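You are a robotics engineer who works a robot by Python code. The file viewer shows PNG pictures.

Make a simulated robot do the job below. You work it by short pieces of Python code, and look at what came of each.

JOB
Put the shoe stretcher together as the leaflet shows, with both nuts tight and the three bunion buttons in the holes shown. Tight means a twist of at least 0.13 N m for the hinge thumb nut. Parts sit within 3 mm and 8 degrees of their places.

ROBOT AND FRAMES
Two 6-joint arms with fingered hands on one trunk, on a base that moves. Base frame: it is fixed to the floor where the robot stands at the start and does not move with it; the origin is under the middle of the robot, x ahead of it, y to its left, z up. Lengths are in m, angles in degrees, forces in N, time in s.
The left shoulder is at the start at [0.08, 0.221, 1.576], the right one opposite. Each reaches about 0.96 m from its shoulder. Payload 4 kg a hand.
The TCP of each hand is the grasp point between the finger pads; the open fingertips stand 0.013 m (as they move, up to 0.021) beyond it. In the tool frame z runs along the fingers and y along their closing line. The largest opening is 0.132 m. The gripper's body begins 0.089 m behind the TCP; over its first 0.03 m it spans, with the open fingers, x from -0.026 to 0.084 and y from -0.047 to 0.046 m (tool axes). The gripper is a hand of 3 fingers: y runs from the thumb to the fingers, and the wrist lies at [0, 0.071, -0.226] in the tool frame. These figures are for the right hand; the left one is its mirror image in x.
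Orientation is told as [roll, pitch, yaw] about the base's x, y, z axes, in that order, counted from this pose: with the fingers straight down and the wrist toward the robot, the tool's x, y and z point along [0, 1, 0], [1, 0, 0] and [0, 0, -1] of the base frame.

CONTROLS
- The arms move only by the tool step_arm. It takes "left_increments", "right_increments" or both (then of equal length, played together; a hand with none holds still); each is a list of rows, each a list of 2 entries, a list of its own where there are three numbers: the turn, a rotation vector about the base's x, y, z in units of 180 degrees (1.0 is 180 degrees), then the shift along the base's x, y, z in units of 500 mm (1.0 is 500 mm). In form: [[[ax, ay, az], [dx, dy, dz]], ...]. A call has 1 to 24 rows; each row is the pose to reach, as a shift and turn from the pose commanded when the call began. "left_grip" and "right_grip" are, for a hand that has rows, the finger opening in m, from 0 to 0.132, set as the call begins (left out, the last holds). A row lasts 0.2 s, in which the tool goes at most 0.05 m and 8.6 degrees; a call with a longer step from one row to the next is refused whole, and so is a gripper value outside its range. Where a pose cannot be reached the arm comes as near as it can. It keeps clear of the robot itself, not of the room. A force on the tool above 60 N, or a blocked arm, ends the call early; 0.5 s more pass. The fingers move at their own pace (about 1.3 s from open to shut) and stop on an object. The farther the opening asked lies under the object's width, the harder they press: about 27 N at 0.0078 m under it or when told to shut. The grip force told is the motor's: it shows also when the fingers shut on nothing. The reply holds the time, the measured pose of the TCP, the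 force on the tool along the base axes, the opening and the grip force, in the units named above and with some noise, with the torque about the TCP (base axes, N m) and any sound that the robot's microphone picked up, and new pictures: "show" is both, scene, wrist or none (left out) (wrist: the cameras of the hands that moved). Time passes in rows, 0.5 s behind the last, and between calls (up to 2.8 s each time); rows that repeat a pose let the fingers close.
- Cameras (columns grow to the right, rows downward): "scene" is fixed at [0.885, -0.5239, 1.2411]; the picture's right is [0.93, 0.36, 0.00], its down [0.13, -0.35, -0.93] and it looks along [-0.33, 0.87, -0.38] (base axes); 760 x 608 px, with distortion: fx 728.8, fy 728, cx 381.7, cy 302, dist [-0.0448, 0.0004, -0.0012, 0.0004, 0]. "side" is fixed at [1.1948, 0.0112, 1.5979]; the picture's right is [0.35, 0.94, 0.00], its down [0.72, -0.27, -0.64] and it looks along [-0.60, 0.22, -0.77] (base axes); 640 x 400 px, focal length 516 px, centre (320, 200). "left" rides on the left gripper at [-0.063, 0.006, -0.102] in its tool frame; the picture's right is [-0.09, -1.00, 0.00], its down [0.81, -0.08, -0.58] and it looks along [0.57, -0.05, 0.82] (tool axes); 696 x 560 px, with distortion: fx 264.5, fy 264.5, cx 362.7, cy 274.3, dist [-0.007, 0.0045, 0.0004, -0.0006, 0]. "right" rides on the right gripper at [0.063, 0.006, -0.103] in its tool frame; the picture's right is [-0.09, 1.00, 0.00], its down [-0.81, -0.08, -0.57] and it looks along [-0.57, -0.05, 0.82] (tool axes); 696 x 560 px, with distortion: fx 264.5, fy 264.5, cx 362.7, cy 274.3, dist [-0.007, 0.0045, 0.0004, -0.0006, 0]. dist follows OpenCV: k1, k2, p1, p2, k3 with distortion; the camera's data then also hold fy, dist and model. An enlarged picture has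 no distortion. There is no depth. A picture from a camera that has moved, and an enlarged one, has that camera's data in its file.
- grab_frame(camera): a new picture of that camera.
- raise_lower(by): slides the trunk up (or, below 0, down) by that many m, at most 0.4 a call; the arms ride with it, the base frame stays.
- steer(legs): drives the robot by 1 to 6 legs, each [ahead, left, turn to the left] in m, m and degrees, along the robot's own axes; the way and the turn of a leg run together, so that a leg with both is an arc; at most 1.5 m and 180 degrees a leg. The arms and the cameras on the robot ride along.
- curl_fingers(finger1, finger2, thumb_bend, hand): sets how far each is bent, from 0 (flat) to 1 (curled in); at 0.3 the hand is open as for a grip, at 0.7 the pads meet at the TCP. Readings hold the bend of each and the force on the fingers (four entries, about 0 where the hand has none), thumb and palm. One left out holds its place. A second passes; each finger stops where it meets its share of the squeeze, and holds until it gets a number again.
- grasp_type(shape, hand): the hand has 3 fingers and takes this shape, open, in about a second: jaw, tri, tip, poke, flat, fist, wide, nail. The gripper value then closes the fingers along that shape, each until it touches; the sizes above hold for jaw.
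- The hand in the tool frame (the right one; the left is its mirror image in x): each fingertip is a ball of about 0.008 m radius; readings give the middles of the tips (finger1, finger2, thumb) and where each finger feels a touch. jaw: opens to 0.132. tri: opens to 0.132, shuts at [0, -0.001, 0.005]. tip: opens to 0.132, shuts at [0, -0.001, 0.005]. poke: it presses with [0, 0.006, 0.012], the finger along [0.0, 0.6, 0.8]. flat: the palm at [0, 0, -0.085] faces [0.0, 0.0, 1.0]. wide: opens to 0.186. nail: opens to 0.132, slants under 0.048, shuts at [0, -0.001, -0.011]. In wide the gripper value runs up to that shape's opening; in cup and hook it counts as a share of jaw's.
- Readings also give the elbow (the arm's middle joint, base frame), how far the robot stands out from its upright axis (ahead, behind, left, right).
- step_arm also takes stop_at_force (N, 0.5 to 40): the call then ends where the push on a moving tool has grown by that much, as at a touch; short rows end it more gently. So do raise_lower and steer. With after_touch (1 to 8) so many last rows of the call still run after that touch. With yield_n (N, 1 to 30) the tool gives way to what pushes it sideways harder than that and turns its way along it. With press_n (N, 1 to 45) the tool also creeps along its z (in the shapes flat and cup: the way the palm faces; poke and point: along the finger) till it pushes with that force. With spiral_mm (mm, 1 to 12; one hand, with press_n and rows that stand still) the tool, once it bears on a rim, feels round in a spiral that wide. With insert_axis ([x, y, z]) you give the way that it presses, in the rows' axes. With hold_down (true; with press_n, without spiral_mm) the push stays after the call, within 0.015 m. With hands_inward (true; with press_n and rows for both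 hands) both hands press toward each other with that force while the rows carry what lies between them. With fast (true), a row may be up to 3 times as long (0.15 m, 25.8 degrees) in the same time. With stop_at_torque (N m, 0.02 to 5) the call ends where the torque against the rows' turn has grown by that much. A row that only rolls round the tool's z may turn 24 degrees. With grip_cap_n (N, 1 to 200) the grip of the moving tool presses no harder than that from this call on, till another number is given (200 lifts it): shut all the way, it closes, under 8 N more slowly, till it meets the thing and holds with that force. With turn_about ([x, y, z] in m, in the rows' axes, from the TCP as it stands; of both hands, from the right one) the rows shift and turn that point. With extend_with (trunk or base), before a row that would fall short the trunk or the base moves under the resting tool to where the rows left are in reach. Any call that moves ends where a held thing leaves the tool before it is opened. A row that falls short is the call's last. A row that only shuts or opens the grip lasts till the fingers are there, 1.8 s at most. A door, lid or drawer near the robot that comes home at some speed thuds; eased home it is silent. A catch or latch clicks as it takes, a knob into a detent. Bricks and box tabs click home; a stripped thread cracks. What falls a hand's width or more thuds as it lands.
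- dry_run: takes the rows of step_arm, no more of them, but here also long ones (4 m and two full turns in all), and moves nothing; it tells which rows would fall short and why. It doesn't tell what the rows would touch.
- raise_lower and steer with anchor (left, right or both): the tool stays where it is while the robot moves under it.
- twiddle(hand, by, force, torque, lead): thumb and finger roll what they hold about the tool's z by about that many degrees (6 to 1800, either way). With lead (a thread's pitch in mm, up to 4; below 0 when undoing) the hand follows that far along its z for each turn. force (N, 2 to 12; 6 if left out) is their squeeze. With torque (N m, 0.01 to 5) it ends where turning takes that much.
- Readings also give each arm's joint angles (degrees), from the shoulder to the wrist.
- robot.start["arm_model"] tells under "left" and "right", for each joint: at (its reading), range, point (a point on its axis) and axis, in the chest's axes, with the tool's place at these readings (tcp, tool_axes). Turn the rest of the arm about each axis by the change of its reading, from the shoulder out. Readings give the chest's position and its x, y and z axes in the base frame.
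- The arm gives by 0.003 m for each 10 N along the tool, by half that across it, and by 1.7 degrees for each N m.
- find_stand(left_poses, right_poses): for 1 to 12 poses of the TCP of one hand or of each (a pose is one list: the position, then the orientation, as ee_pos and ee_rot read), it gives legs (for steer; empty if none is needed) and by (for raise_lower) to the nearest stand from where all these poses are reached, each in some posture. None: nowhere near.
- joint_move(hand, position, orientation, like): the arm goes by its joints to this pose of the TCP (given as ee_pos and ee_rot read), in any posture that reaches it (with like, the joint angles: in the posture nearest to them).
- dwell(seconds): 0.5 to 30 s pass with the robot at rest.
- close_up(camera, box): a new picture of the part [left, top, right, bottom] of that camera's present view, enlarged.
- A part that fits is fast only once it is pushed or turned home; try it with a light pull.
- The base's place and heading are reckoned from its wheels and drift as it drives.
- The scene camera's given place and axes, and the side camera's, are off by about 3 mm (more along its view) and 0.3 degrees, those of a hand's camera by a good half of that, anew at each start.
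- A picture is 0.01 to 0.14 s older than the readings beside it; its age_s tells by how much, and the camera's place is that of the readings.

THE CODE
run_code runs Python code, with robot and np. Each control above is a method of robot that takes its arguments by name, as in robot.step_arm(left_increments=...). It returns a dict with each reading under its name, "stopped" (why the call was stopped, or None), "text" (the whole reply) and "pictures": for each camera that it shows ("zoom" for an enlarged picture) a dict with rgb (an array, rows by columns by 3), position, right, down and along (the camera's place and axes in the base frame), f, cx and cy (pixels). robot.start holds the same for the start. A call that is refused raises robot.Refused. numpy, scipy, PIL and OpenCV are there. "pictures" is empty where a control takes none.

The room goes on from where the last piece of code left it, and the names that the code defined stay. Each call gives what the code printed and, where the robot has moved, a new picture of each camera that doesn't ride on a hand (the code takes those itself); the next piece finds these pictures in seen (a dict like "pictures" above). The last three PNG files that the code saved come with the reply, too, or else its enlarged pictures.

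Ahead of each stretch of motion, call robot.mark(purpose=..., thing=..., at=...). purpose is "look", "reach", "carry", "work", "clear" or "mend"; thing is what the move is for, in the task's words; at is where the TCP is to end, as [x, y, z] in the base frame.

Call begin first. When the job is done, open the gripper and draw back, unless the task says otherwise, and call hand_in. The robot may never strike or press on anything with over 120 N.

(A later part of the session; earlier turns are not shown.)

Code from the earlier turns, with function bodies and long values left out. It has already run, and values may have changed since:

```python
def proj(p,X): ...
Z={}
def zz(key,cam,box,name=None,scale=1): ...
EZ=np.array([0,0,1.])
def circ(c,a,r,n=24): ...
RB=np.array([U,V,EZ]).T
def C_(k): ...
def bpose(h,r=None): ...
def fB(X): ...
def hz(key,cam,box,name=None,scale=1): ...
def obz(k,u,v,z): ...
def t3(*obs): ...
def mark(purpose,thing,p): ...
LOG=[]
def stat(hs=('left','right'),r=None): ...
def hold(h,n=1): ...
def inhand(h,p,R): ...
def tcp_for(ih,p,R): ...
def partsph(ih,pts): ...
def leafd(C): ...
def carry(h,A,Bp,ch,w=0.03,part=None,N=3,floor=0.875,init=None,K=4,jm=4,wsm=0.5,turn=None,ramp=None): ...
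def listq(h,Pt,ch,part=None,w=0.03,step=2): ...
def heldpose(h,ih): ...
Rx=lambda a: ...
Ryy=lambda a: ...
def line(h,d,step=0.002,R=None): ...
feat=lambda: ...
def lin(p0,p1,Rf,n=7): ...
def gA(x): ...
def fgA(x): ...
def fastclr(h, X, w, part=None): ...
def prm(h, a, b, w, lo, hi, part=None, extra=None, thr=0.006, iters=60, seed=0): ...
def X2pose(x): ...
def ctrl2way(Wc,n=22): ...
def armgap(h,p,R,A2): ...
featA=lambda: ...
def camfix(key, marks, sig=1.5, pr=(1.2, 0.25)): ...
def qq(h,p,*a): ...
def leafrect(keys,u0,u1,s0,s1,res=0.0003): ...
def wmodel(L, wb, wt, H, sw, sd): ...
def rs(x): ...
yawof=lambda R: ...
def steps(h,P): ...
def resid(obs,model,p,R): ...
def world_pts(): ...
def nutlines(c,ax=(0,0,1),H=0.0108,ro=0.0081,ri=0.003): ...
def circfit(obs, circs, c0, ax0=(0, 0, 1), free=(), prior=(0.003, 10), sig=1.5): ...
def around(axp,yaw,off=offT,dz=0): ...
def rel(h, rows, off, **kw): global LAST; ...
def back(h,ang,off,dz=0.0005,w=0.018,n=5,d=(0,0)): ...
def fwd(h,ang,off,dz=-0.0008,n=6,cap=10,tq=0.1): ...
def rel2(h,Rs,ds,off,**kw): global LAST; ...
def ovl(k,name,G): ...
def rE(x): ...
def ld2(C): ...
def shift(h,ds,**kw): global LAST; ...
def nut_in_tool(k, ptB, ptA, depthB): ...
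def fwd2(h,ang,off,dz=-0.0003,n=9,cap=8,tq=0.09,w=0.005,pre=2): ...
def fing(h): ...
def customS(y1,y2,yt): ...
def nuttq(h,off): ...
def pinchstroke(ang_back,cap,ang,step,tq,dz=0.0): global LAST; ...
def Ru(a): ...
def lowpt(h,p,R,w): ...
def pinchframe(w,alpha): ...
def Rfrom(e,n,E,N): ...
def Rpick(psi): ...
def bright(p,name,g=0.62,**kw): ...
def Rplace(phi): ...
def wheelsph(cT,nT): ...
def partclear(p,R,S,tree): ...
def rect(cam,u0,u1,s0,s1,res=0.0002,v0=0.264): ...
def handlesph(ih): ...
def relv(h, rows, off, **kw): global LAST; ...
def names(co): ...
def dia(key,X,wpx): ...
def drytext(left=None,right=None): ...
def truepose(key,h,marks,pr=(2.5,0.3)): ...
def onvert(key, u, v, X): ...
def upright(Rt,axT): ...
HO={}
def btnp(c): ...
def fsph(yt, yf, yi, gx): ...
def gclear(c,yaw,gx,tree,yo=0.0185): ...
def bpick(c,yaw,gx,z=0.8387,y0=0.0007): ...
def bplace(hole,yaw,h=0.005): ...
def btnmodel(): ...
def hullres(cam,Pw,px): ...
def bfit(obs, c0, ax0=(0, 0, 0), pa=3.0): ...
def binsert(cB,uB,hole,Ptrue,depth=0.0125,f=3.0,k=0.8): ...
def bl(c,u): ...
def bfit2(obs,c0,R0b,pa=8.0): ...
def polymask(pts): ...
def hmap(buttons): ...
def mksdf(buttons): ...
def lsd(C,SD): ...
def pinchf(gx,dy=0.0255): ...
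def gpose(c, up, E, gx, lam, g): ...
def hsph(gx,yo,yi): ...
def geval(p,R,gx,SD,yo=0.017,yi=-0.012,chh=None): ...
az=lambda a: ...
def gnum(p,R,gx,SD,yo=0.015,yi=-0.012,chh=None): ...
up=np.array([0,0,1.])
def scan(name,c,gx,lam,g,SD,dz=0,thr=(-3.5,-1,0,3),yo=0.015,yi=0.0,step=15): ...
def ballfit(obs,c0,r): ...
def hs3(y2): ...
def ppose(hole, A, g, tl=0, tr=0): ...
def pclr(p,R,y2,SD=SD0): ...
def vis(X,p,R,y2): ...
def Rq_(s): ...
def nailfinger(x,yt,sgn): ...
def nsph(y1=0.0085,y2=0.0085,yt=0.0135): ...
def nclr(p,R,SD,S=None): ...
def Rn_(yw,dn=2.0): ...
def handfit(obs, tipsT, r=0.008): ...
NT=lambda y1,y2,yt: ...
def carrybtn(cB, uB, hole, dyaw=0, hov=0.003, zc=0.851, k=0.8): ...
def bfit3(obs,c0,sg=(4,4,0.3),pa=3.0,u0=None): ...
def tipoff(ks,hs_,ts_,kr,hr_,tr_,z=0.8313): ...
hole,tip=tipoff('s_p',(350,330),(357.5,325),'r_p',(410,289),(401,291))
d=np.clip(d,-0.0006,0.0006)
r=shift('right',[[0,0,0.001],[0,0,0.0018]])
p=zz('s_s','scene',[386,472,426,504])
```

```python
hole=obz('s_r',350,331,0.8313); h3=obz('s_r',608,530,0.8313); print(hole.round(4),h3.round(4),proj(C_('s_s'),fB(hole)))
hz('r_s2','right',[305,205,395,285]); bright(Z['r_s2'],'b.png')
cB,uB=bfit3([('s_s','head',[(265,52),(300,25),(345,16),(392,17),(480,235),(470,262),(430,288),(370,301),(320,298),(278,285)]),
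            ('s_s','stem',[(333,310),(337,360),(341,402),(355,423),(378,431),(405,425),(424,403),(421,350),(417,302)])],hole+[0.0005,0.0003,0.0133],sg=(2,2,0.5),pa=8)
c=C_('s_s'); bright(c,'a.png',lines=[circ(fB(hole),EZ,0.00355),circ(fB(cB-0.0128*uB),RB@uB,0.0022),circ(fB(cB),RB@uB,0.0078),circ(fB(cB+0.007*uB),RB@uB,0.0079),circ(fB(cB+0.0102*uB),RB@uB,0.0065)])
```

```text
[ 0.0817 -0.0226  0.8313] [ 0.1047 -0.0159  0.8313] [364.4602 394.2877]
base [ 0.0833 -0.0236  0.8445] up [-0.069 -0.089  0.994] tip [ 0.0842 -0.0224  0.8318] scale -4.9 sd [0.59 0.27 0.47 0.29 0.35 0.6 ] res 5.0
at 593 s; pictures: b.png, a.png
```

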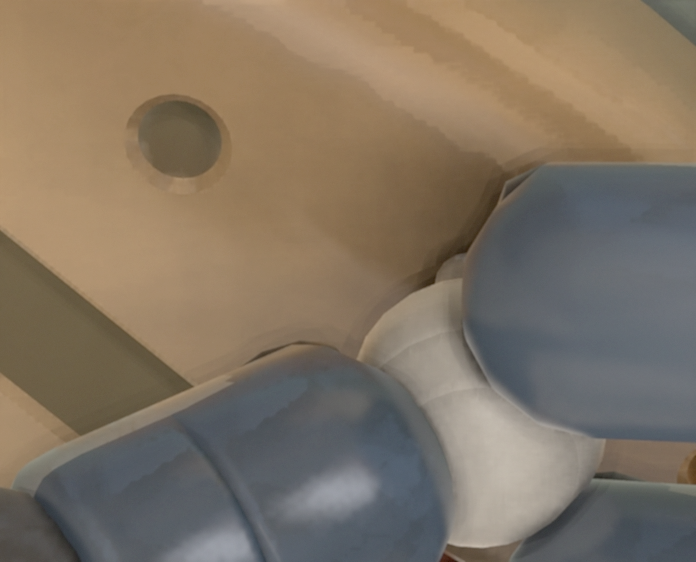

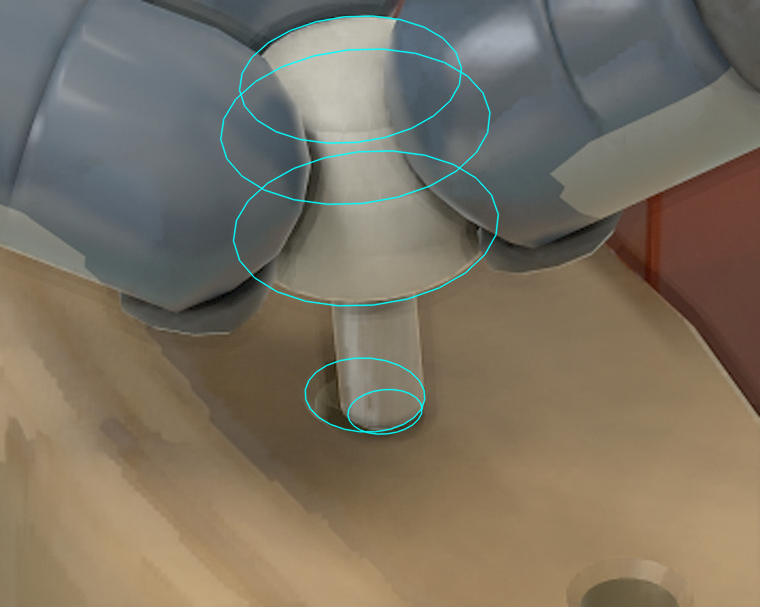

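```python
print(HO)
# check of the anchor: in picture r_o both holes were seen
print('r_o: A1 from the hand camera',obz('r_o',668,515,0.8313).round(4),' r_p: A3',obz('r_p',13,92,0.8313).round(4))
camfix('r_s2',[(h3,178,143.5)],sig=0.5,pr=(2.5,0.15))
tip,e=t3(('s_s',383,408),('r_s2',471,281)); print(tip.round(4),((tip-hole)*1e3).round(2),e)
for z in(0.8308,0.8313,0.8318,0.8323): print(z,((obz('s_s',383,408,z)-hole)*1e3).round(2),((obz('r_s2',471,281,z)-hole)*1e3).round(2))
c=C_('r_s2'); bright(c,'b.png',lines=[circ(fB(hole),EZ,0.00355),circ(fB(h3),EZ,0.00355),circ(fB(HO['A1']),EZ,0.00355),circ(fB(tip),RB@uB,0.0022),circ(fB(tip+0.0128*uB),RB@uB,0.0078),circ(fB(tip+0.0198*uB),RB@uB,0.0079),circ(fB(tip+0.023*uB),RB@uB,0.0065)])
```

```text
{'A1': array([ 0.0574, -0.0247,  0.8313]), 'A2': array([ 0.0815, -0.023 ,  0.8313]), 'A3': array([ 0.1042, -0.0161,  0.8311]), 'B1': array([0.0583, 0.0327, 0.8313]), 'B2': array([0.0824, 0.0301, 0.8314]), 'B3': array([0.1054, 0.0225, 0.8314])}
r_o: A1 from the hand camera [ 0.0562 -0.0239  0.8313]  r_p: A3 [ 0.1044 -0.0161  0.8313]
shot [ 2.16  1.3   0.54 -0.01  0.02  0.  ] res 0.0
[ 0.0828 -0.0222  0.8308] [ 1.11  0.45 -0.45] [0.3, 0.3]
0.8308 [ 0.99  0.78 -0.5 ] [ 1.08  0.18 -0.5 ]
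0.8313 [1.6 0.5 0. ] [ 1.27 -0.03  0.  ]
0.8318 [2.2  0.23 0.5 ] [ 1.46 -0.23  0.5 ]
0.8323 [ 2.81 -0.05  1.  ] [ 1.65 -0.43  1.  ]
at 593 s; pictures: b.png
```

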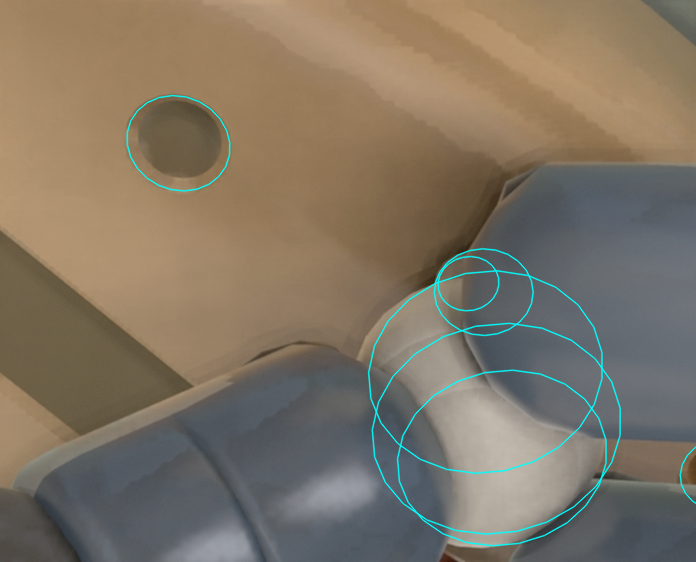

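```python
P,R=bpose('right'); a=np.cross(up,az(55))*3.5
offB=np.array([0.0003,0.0003,0.0128]); d=np.array([-0.0013,-0.0004,0.0009])
r=relv('right',[(a*0.4,d*[0.3,0.3,1]),(a,d)],offB); fing('right')
p=zz('s_t','scene',[382,472,432,512]); bright(p,'a.png')
hz('r_t','right',[305,205,395,285]); bright(Z['r_t'],'b.png')
```

```text
t 593.3 stopped: None
  right [ 0.0831 -0.0221  0.8437] yaw -130.3 lean [0.01  0.019] F [0.3 0.  0.5] M [ 0.01 -0.01  0.02] w 0.0033 g 8.0 q [  -9.  -17.   94.  -20.  -42. -147.]
['right_finger forces: [3.6, 5.1, 0.0, 0.0, 5.1, 0.0]', 'right_fingertips: [[0.0117, 0.0089, -0.012], [-0.0115, 0.01, -0.0105], [-0.0002, -0.009, -0.0133]]', 'right_touch: [[0.0082, 0.0041, -0.0052], [-0.0071, 0.0054, -0.0043], [0.0, -0.0054, -0.0049]]']
at 593 s; pictures: scene, side, a.png, b.png
```

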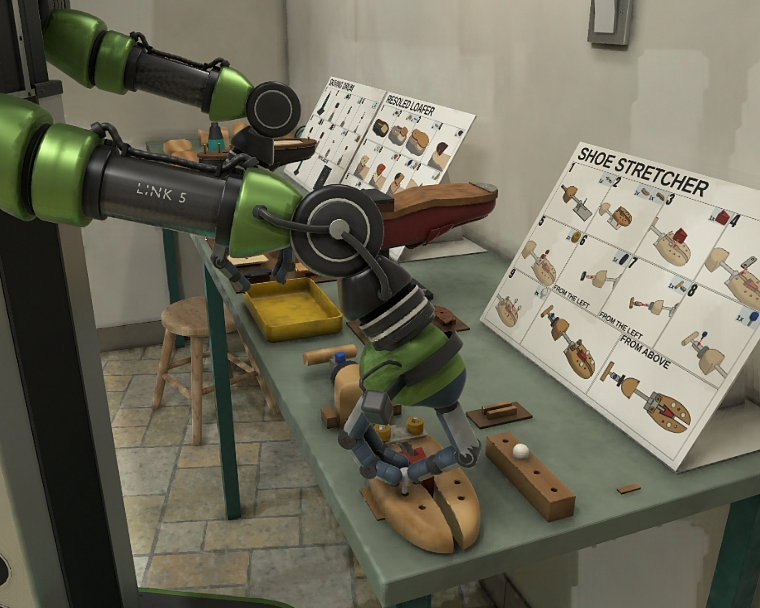

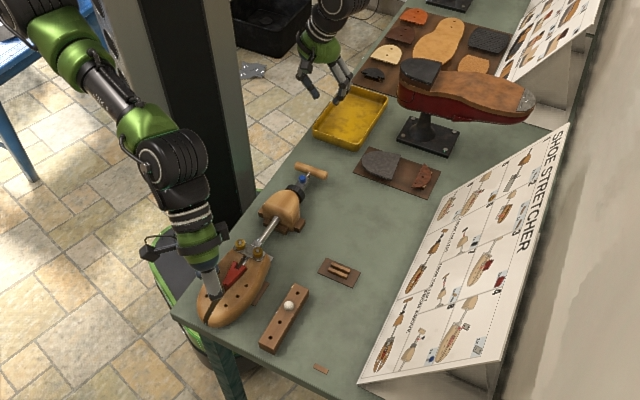

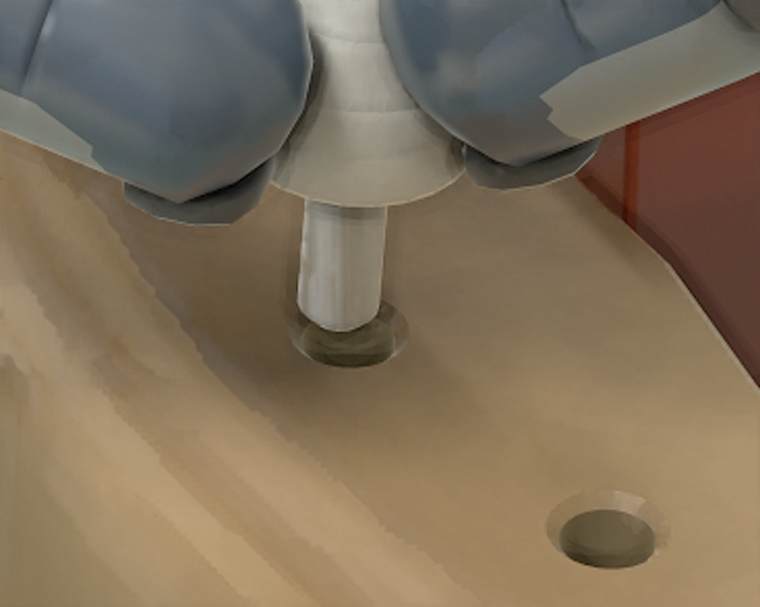

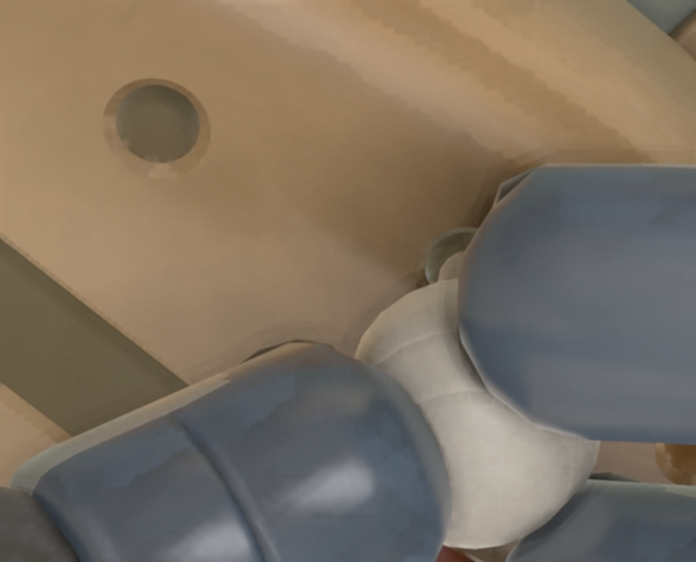

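```python
camfix('r_t',[(h3,157.5,128)],sig=0.5,pr=(2.5,0.15))
tip,e=t3(('s_t',337.5,309.5),('r_t',473,278)); print(tip.round(4),((tip-hole)*1e3).round(2),e)
for z in(0.8318,0.8323,0.8328,0.8333): print(z,((obz('s_t',337.5,309.5,z)-hole)*1e3).round(2),((obz('r_t',473,278,z)-hole)*1e3).round(2))
c=C_('r_t'); bright(c,'b.png',lines=[circ(fB(hole),EZ,0.00355),circ(fB(hole-[0,0,0.00075]),EZ,0.0028),circ(fB(h3),EZ,0.00355),circ(fB(h3-[0,0,0.00075]),EZ,0.0028),circ(fB(tip),EZ,0.0022)],crop=(100,50,560,340),scale=1.6)
```

```text
shot [ 1.52  1.17  0.45 -0.01  0.01  0.  ] res 0.0
[ 0.0814 -0.0233  0.8329] [-0.27 -0.68  1.59] [0.1, 0.1]
0.8318 [-1.61 -0.15  0.5 ] [-0.71 -0.23  0.5 ]
0.8323 [-0.99 -0.42  1.  ] [-0.51 -0.41  1.  ]
0.8328 [-0.38 -0.7   1.5 ] [-0.3  -0.59  1.5 ]
0.8333 [ 0.24 -0.97  2.  ] [-0.09 -0.77  2.  ]
at 593 s; pictures: b.png
```

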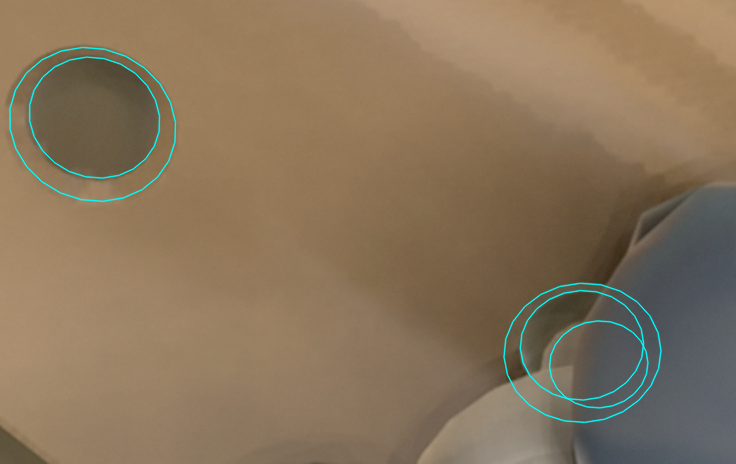

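```python
mark('carry','bunion button',np.r_[HO['A2'][:2],0.834])
r=shift('right',[[0.0001,0.0004,-0.0006],[0.0001,0.0005,-0.0013]]); fing('right')
p=zz('s_u','scene',[382,472,432,512]); bright(p,'a.png')
hz('r_u','right',[305,205,395,285]); bright(Z['r_u'],'b.png')
```

```text
t 594.2 stopped: None
  right [ 0.084  -0.0206  0.8436] yaw -130.2 lean [0.01  0.019] F [-0.4  0.2  0. ] M [-0.01  0.01  0.01] w 0.0022 g 7.6 q [  -9.  -17.   94.  -20.  -42. -147.]
['right_finger forces: [6.6, 7.2, 0.0, 0.0, 5.4, 0.0]', 'right_fingertips: [[0.0125, 0.0096, -0.0096], [-0.0121, 0.0081, -0.0117], [0.0001, -0.0097, -0.0119]]', 'right_touch: [[0.0078, 0.0045, -0.0039], [-0.0067, 0.0026, -0.0043], [-0.0002, -0.0068, -0.0041]]']
at 594 s; pictures: scene, side, a.png, b.png
```

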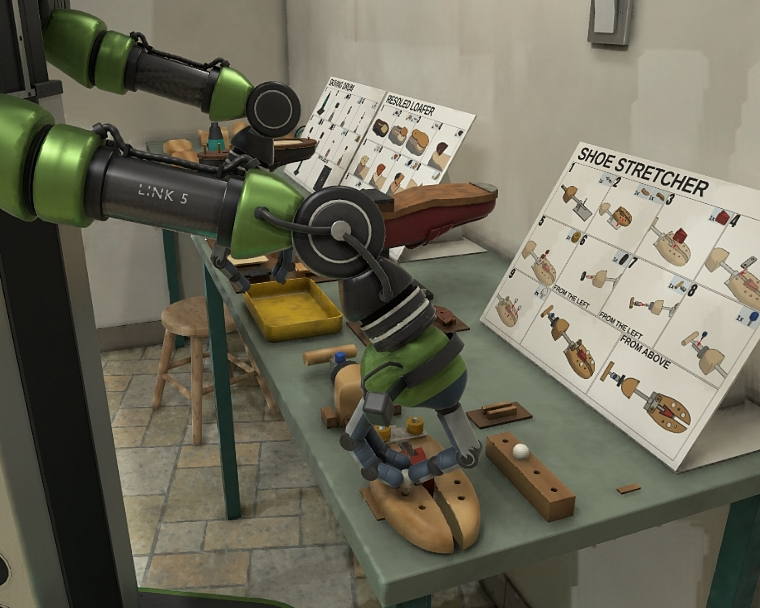

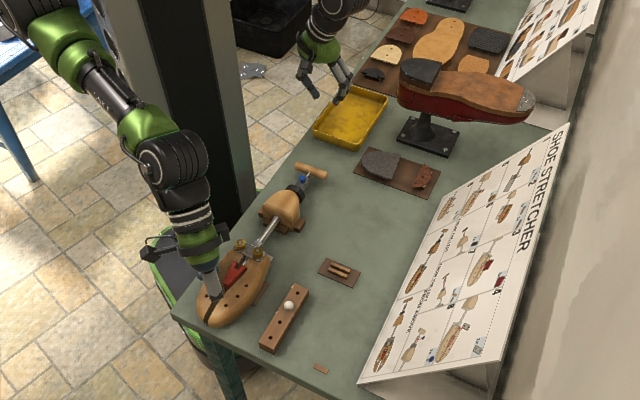

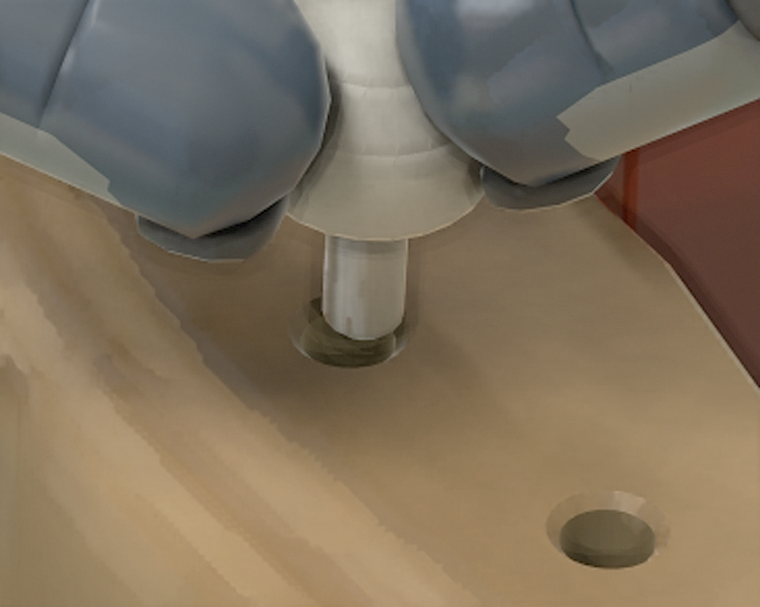

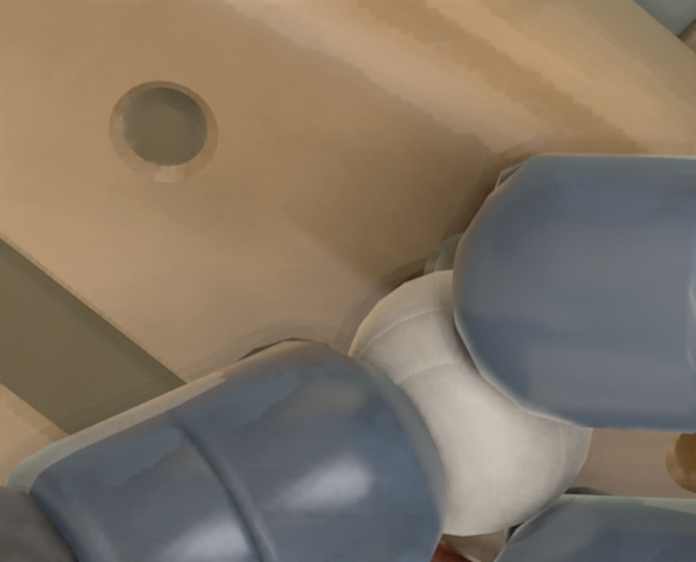

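```python
camfix('r_u',[(h3,163.5,131.5)],sig=0.5,pr=(2.5,0.15))
cB,uB=bfit3([('s_u','head',[(481,190),(465,215),(430,234),(380,241),(335,237),(300,223),(289,213)]),
            ('s_u','stem',[(325,245),(323,280),(322,312),(338,331),(362,340),(388,333),(404,314),(406,280),(408,245)]),
            ('r_u','head',[(350,352),(362,320),(385,294),(415,276),(448,270),(591,440),(578,475),(540,508),(500,529),(460,536)])],hole+[0.0005,0.0003,0.0128],sg=(2,2,1.0),pa=10)
tip=cB-0.0128*uB; print(((tip-hole)*1e3).round(2))
for k,nm in(('s_u','a.png'),('r_u','b.png')):
    c=C_(k); bright(c,nm,lines=[circ(fB(hole),EZ,0.00355),circ(fB(tip),RB@uB,0.0022),circ(fB(cB),RB@uB,0.0078),circ(fB(cB+0.007*uB),RB@uB,0.0079),circ(fB(cB+0.0102*uB),RB@uB,0.0065)])
```

```text
shot [ 1.73  0.53  0.36 -0.    0.01  0.  ] res 0.0
base [ 0.0819 -0.0218  0.8441] up [ 0.089 -0.034  0.995] tip [ 0.0808 -0.0214  0.8313] scale -2.4 sd [0.07 0.06 0.08 0.25 0.3  0.36] res 3.1
[-0.89  1.26  0.03]
at 594 s; pictures: a.png, b.png
```

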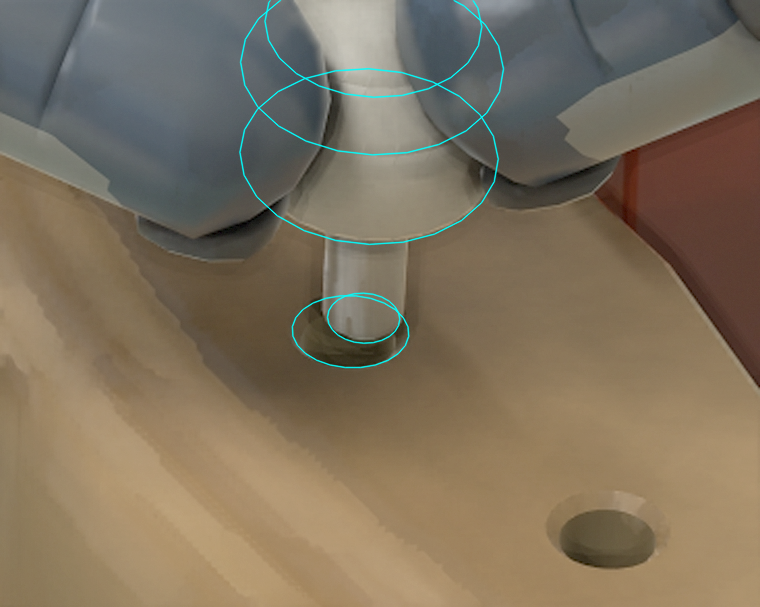

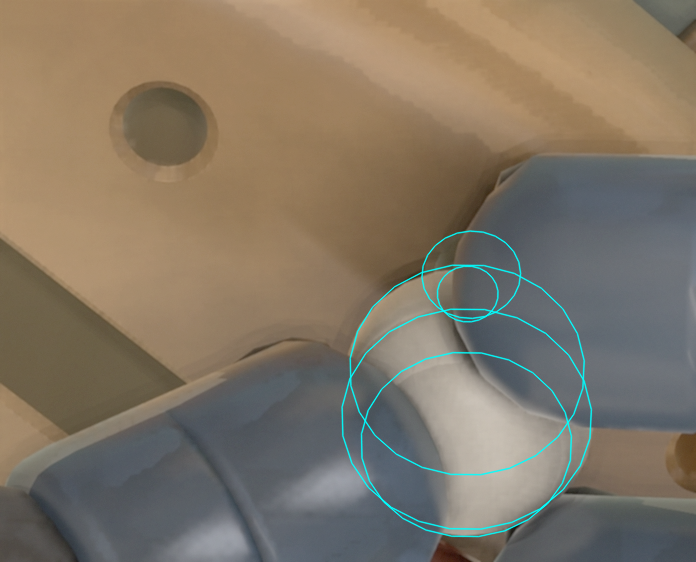

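```python
r=shift('right',[[0.0008,-0.0012,0.0]]); fing('right')
p=zz('s_v','scene',[382,472,432,512]); bright(p,'a.png')
hz('r_v','right',[305,205,395,285]); bright(Z['r_v'],'b.png')
```

```text
t 594.7 stopped: None
  right [ 0.0844 -0.0223  0.8434] yaw -130.2 lean [0.01  0.019] F [0.5 0.8 0.2] M [ 0.   -0.01  0.  ] w 0.0009 g 8.0 q [  -9.  -17.   94.  -20.  -42. -148.]
['right_finger forces: [5.5, 4.8, 0.1, 0.0, 5.0, 0.1]', 'right_fingertips: [[0.0121, 0.0102, -0.0095], [-0.0117, 0.0044, -0.0133], [0.0001, -0.0097, -0.0119]]', 'right_touch: [[0.0084, 0.0051, -0.003], [-0.0076, 0.0032, -0.0082], [0.0003, -0.0064, -0.004]]']
at 595 s; pictures: scene, side, a.png, b.png
```

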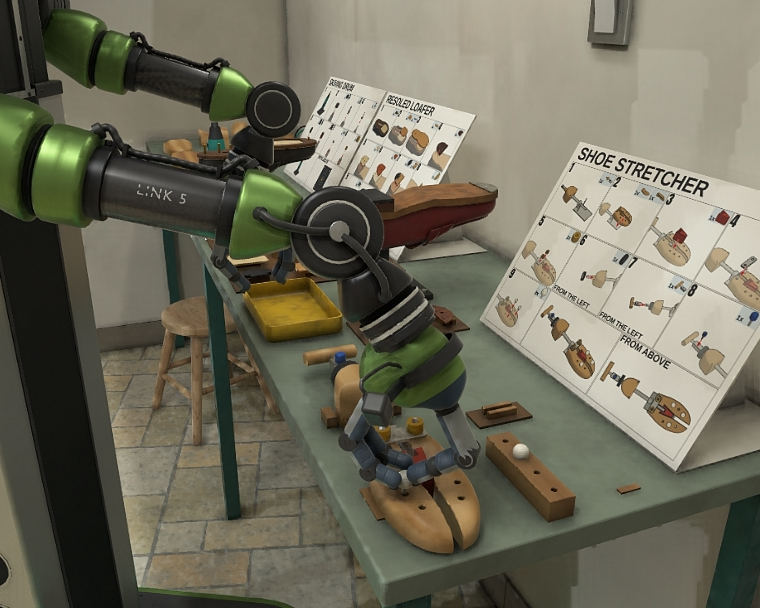

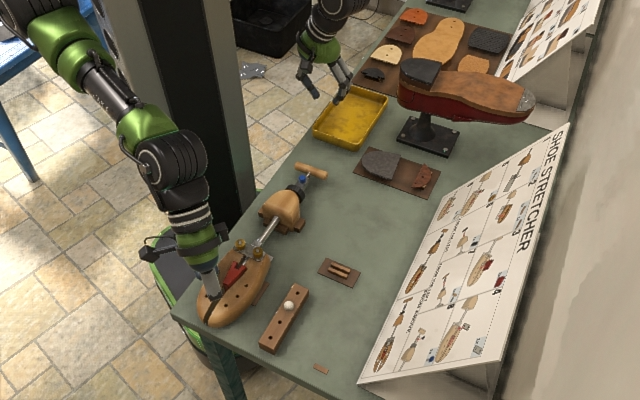

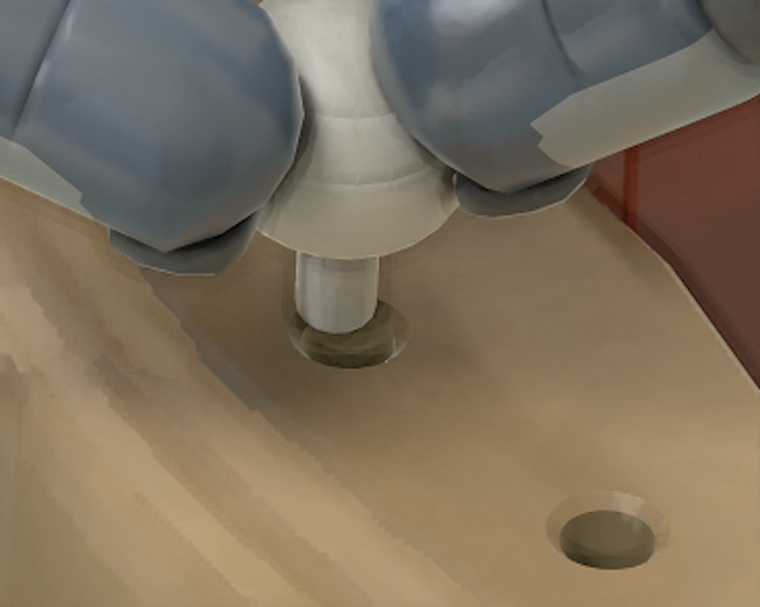

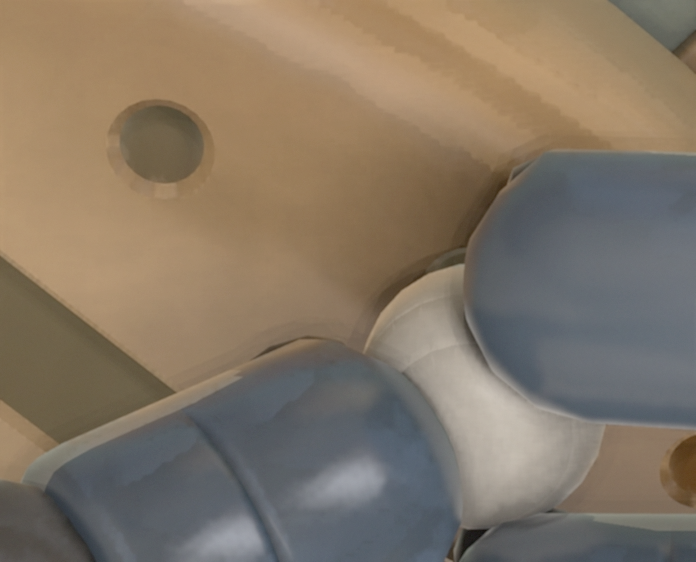

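```python
camfix('r_v',[(h3,161,149)],sig=0.5,pr=(2.5,0.15))
hole=obz('s_v',350,332,0.8313)
cB,uB=bfit3([('s_v','head',[(455,208),(440,232),(405,251),(350,259),(305,254),(275,241),(258,230)]),
            ('s_v','stem',[(297,262),(296,285),(295,307),(310,325),(335,334),(360,327),(376,310),(378,285),(379,262)]),
            ('r_v','head',[(366,346),(378,316),(402,288),(432,270),(460,265),(602,435),(588,470),(552,503),(510,522),(470,528)])],hole+[0.001,-0.0005,0.0128],sg=(2,2,1.0),pa=20)
tip=cB-0.0128*uB; print(((tip-hole)*1e3).round(2),'tilt',np.degrees(np.arccos(uB[2])).round(1))
for k,nm in(('s_v','a.png'),('r_v','b.png')):
    c=C_(k); bright(c,nm,lines=[circ(fB(hole),EZ,0.00355),circ(fB(tip),RB@uB,0.0022),circ(fB(cB),RB@uB,0.0078),circ(fB(cB+0.007*uB),RB@uB,0.0079),circ(fB(cB+0.0102*uB),RB@uB,0.0065)])
```

```text
shot [ 2.24  0.44  0.42 -0.    0.02  0.  ] res 0.0
base [ 0.0816 -0.0234  0.8437] up [ 0.19  -0.071  0.979] tip [ 0.0792 -0.0225  0.8311] scale -1.4 sd [0.07 0.06 0.08 0.24 0.28 0.35] res 2.2
[-2.62  0.18 -0.16] tilt 11.7
at 595 s; pictures: a.png, b.png
```

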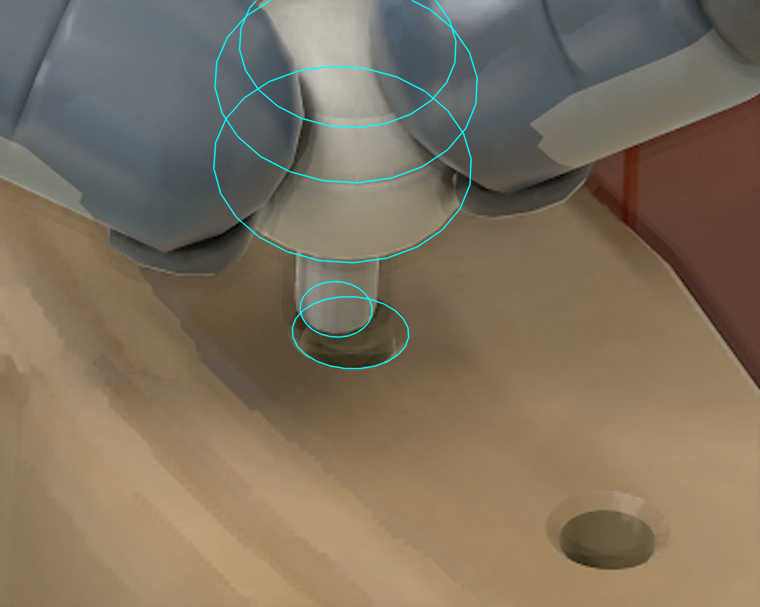

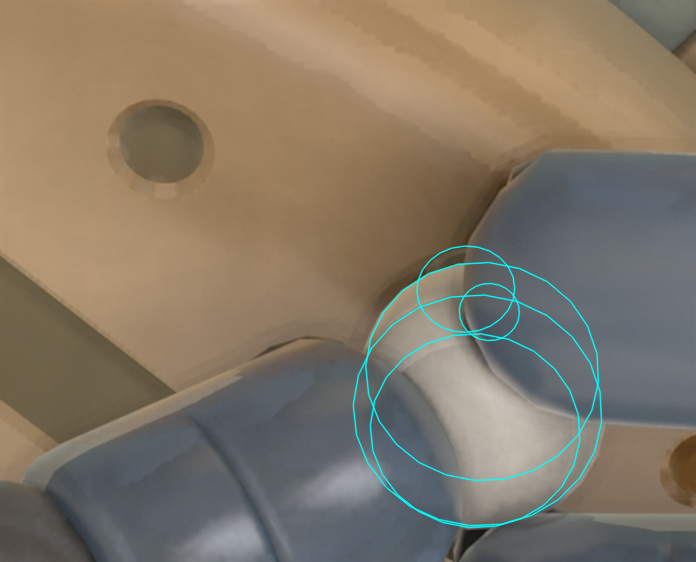

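```python
a=0.95*np.degrees([uB[1],-uB[0],0]); d=np.r_[(hole-cB)[:2],0.0014]
r=relv('right',[(a*0.15,[0,0,0.001]),(a*0.6,d*[0.6,0.6,1]),(a,d)],np.array([0.0005,0.001,-0.0005])); fing('right')
p=zz('s_w','scene',[382,472,432,512]); bright(p,'a.png')
hz('r_w','right',[305,205,395,285]); bright(Z['r_w'],'b.png')
```

```text
t 595.7 stopped: None
  right [ 0.0853 -0.0216  0.8447] yaw -130.0 lean [-0.165  0.089] F [0.2 0.1 0.4] M [-0.01 -0.01  0.  ] w 0.0006 g 7.8 q [ -18.  -16.   91.  -39.  -48. -134.]
['right_finger forces: [7.1, 5.9, 0.0, 0.0, 5.5, 0.0]', 'right_fingertips: [[0.0121, 0.0102, -0.0095], [-0.0121, 0.0066, -0.0135], [-0.0004, -0.0078, -0.0118]]', 'right_touch: [[0.0087, 0.0053, -0.0037], [-0.0074, 0.0029, -0.0072], [0.0003, -0.0059, -0.0025]]']
at 596 s; pictures: scene, side, a.png, b.png
```

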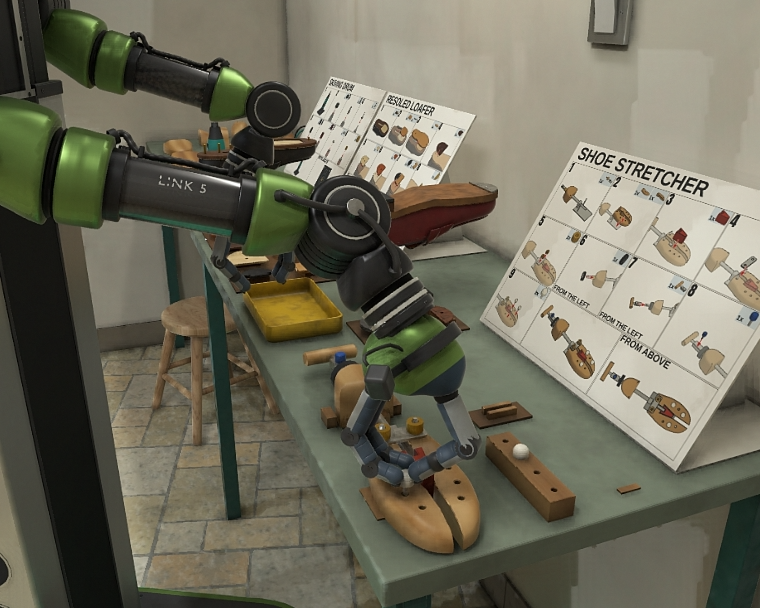

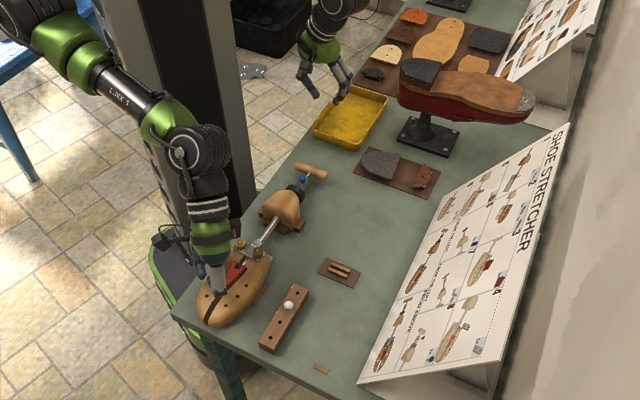

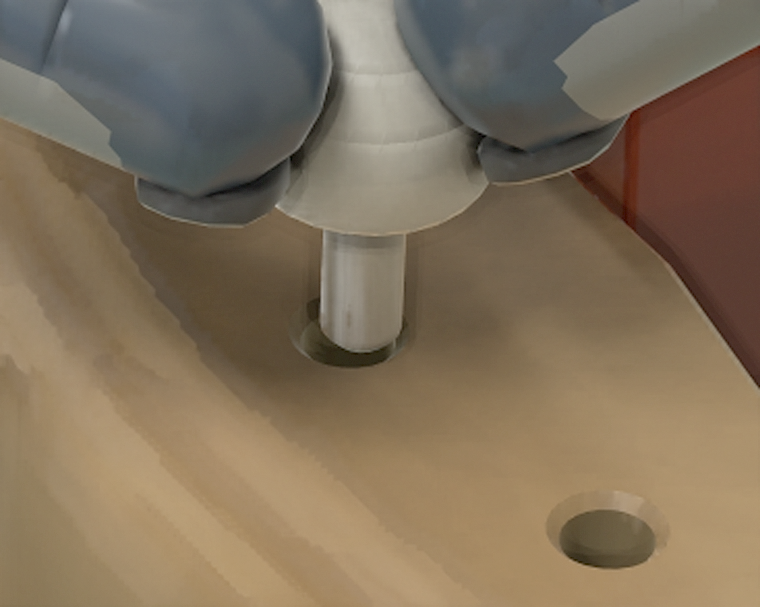

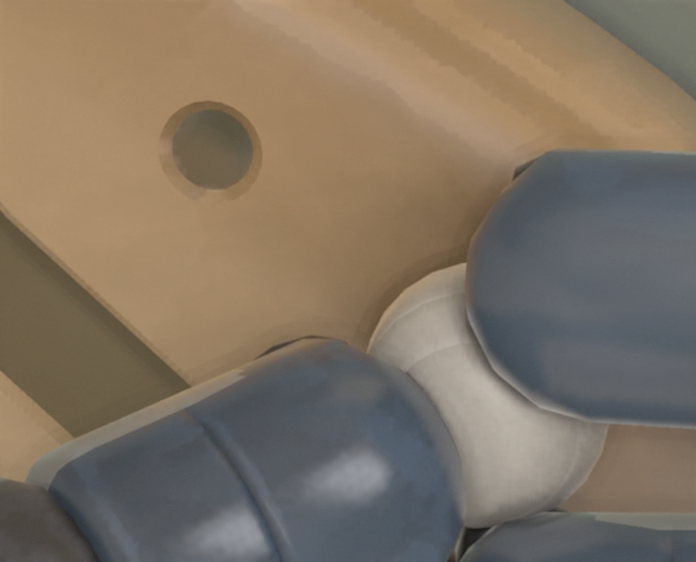

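```python
hole=obz('s_w',350,331,0.8313); h3=obz('s_w',608,530,0.8313)
camfix('r_w',[(h3,211,150.5)],sig=0.5,pr=(2.5,0.15))
RH_=[(368,346),(380,316),(404,287),(434,269),(462,264),(604,435),(590,470),(554,503),(512,521),(472,527)]
cB,uB=bfit3([('s_w','head',[(486,188),(465,212),(425,229),(370,236),(325,230),(295,218),(277,206)]),
            ('s_w','stem',[(322,240),(321,280),(319,322),(335,343),(360,353),(385,345),(401,327),(403,285),(406,242)]),
            ('r_w','head',RH_)],hole+[0.0005,0.0005,0.0135],sg=(2,2,1.0),pa=20)
tip=cB-0.0128*uB; print(((tip-hole)*1e3).round(2),'tilt',np.degrees(np.arccos(uB[2])).round(1))
for k,nm in(('s_w','a.png'),('r_w','b.png')):
    c=C_(k); bright(c,nm,lines=[circ(fB(hole),EZ,0.00355),circ(fB(h3),EZ,0.00355),circ(fB(tip),RB@uB,0.0022),circ(fB(cB),RB@uB,0.0078),circ(fB(cB+0.007*uB),RB@uB,0.0079),circ(fB(cB+0.0102*uB),RB@uB,0.0065)])
```

```text
shot [ 1.38  0.41  0.24 -0.    0.01  0.  ] res 0.0
base [ 0.0826 -0.0221  0.8444] up [0.021 0.012 1.   ] tip [ 0.0824 -0.0223  0.8316] scale -2.2 sd [0.05 0.05 0.06 0.24 0.31 0.35] res 2.3
[0.66 0.35 0.32] tilt 1.4
at 596 s; pictures: a.png, b.png
```

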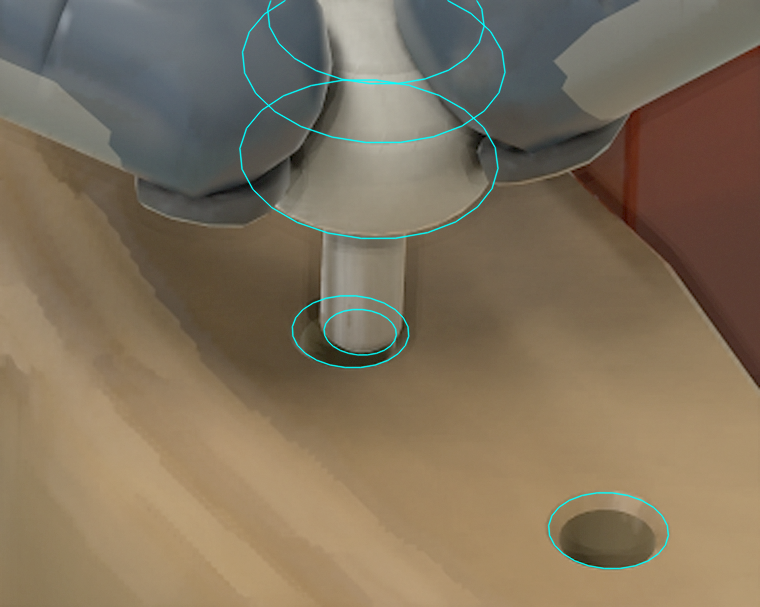

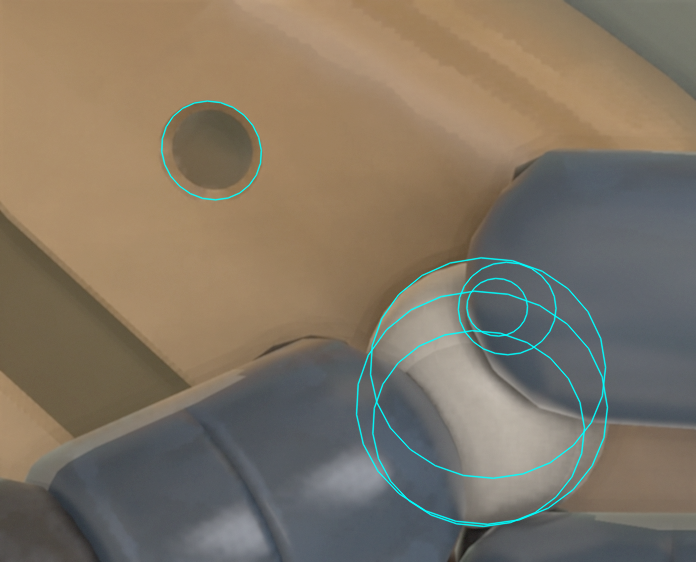

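```python
r=shift('right',[[-0.0007,-0.0005,0.0],[-0.0007,-0.0005,-0.0005],[-0.0007,-0.0005,-0.0012]]); fing('right')
p=zz('s_x','scene',[382,472,432,512]); bright(p,'a.png')
hz('r_x','right',[305,205,395,285]); bright(Z['r_x'],'b.png')
```

```text
t 596.4 stopped: None
  right [ 0.0831 -0.0236  0.8437] yaw -130.0 lean [-0.164  0.091] F [ 0.5  0.5 -0.4] M [-0.04  0.04  0.  ] w 0.0006 g 7.9 q [ -19.  -16.   92.  -39.  -48. -133.]
['right_finger forces: [7.0, 5.9, 0.0, 0.1, 5.5, 0.1]', 'right_fingertips: [[0.0121, 0.0102, -0.0095], [-0.0121, 0.0066, -0.0135], [-0.0004, -0.0078, -0.0118]]', 'right_touch: [[0.0079, 0.0044, -0.003], [-0.0065, 0.0029, -0.0066], [-0.0002, -0.0057, -0.0024]]']
at 596 s; pictures: scene, side, a.png, b.png
```

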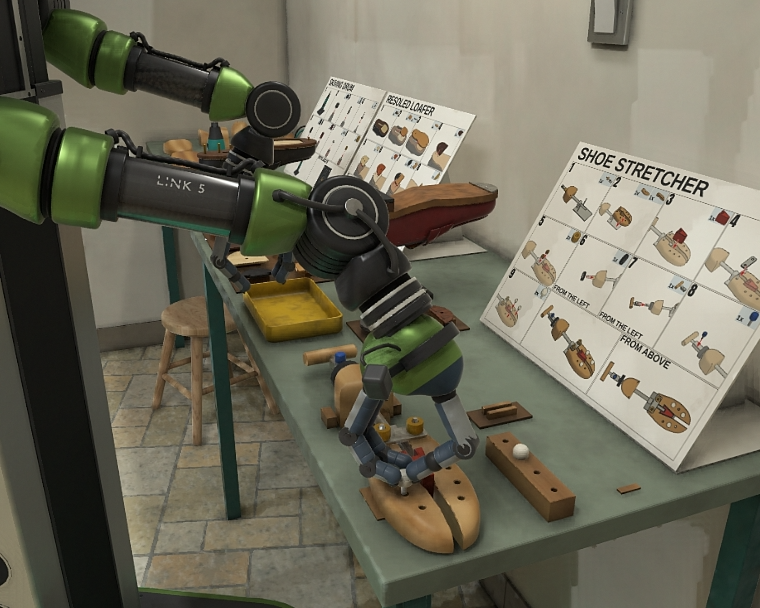

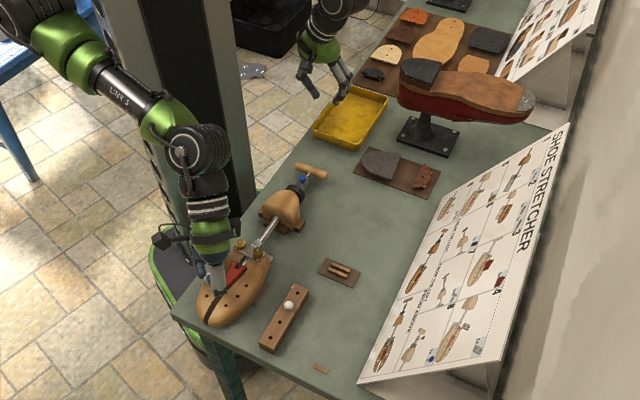

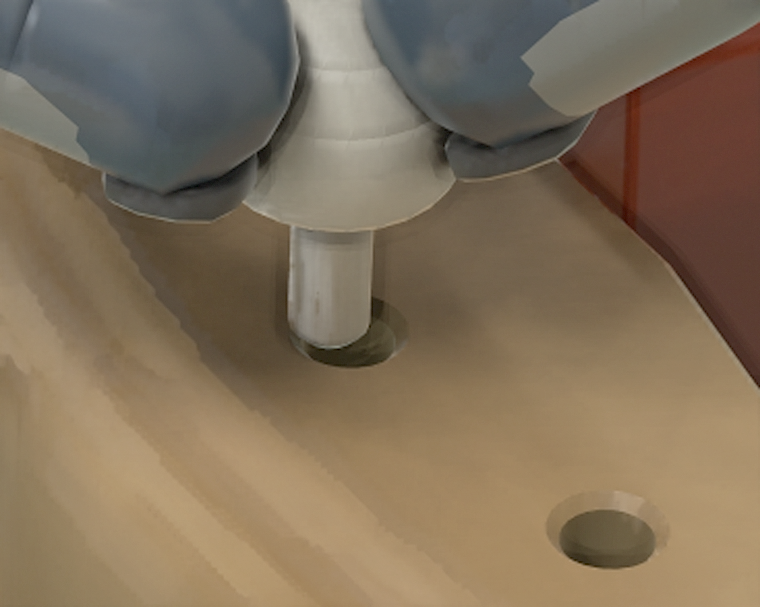

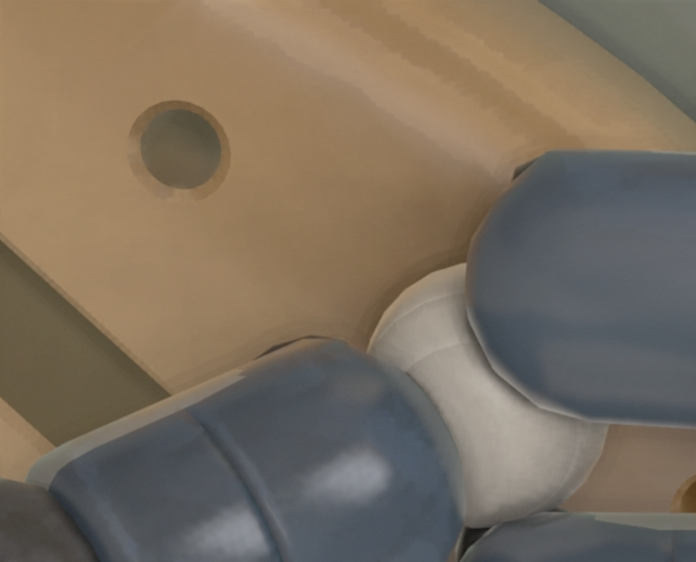

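```python
p=zz('s_y','scene',[382,472,432,512]); bright(p,'a.png')
for r in LOG[-12:]: print(r['time'],r['right_joint angles'],r['chest position'],r['right_ee_pos'])
```

```text
585.6 [-24.4, 1.2, 0.0, 72.9, -34.9, -44.0, -124.0] [0.2821, 0.0861, 1.5568] [0.7756, 0.1344, 0.8294]
586.5 [-24.3, 0.6, 0.0, 75.5, -33.7, -45.6, -125.7] [0.2824, 0.0861, 1.5568] [0.7769, 0.1323, 0.8392]
589.1 [-10.2, -19.2, 0.0, 95.0, -24.4, -38.8, -143.3] [0.2819, 0.0857, 1.5568] [0.7084, 0.0004, 0.8458]
589.9 [-9.6, -18.5, 0.0, 94.0, -24.2, -38.4, -143.8] [0.2819, 0.0856, 1.5568] [0.7114, -0.0007, 0.8442]
591.3 [-9.7, -18.5, 0.0, 93.6, -24.4, -38.1, -143.5] [0.2812, 0.088, 1.5563] [0.7119, 0.0005, 0.8428]
591.8 [-9.8, -18.6, 0.0, 93.8, -24.5, -38.1, -143.3] [0.2815, 0.088, 1.5563] [0.7101, 0.0003, 0.8421]
592.5 [-9.9, -18.7, 0.0, 94.0, -24.5, -38.3, -143.4] [0.2822, 0.0883, 1.5575] [0.7105, 0.0006, 0.8437]
593.3 [-9.1, -17.4, 0.0, 94.0, -20.5, -41.9, -147.3] [0.2824, 0.0884, 1.5575] [0.7092, 0.0015, 0.8438]
594.2 [-9.1, -17.2, 0.0, 93.7, -20.5, -41.8, -147.4] [0.2822, 0.0884, 1.5575] [0.7109, 0.0019, 0.8437]
594.7 [-8.8, -17.3, 0.0, 93.8, -20.4, -41.6, -147.7] [0.2822, 0.0884, 1.5575] [0.71, 0.0004, 0.8435]
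595.7 [-18.3, -15.9, 0.0, 91.4, -38.7, -47.8, -133.5] [0.2823, 0.0886, 1.5575] [0.7111, 0.0002, 0.8448]
596.4 [-18.6, -16.1, 0.0, 91.5, -38.8, -47.9, -133.1] [0.2821, 0.0884, 1.5575] [0.7081, 0.0005, 0.8438]
at 596 s; pictures: a.png
```

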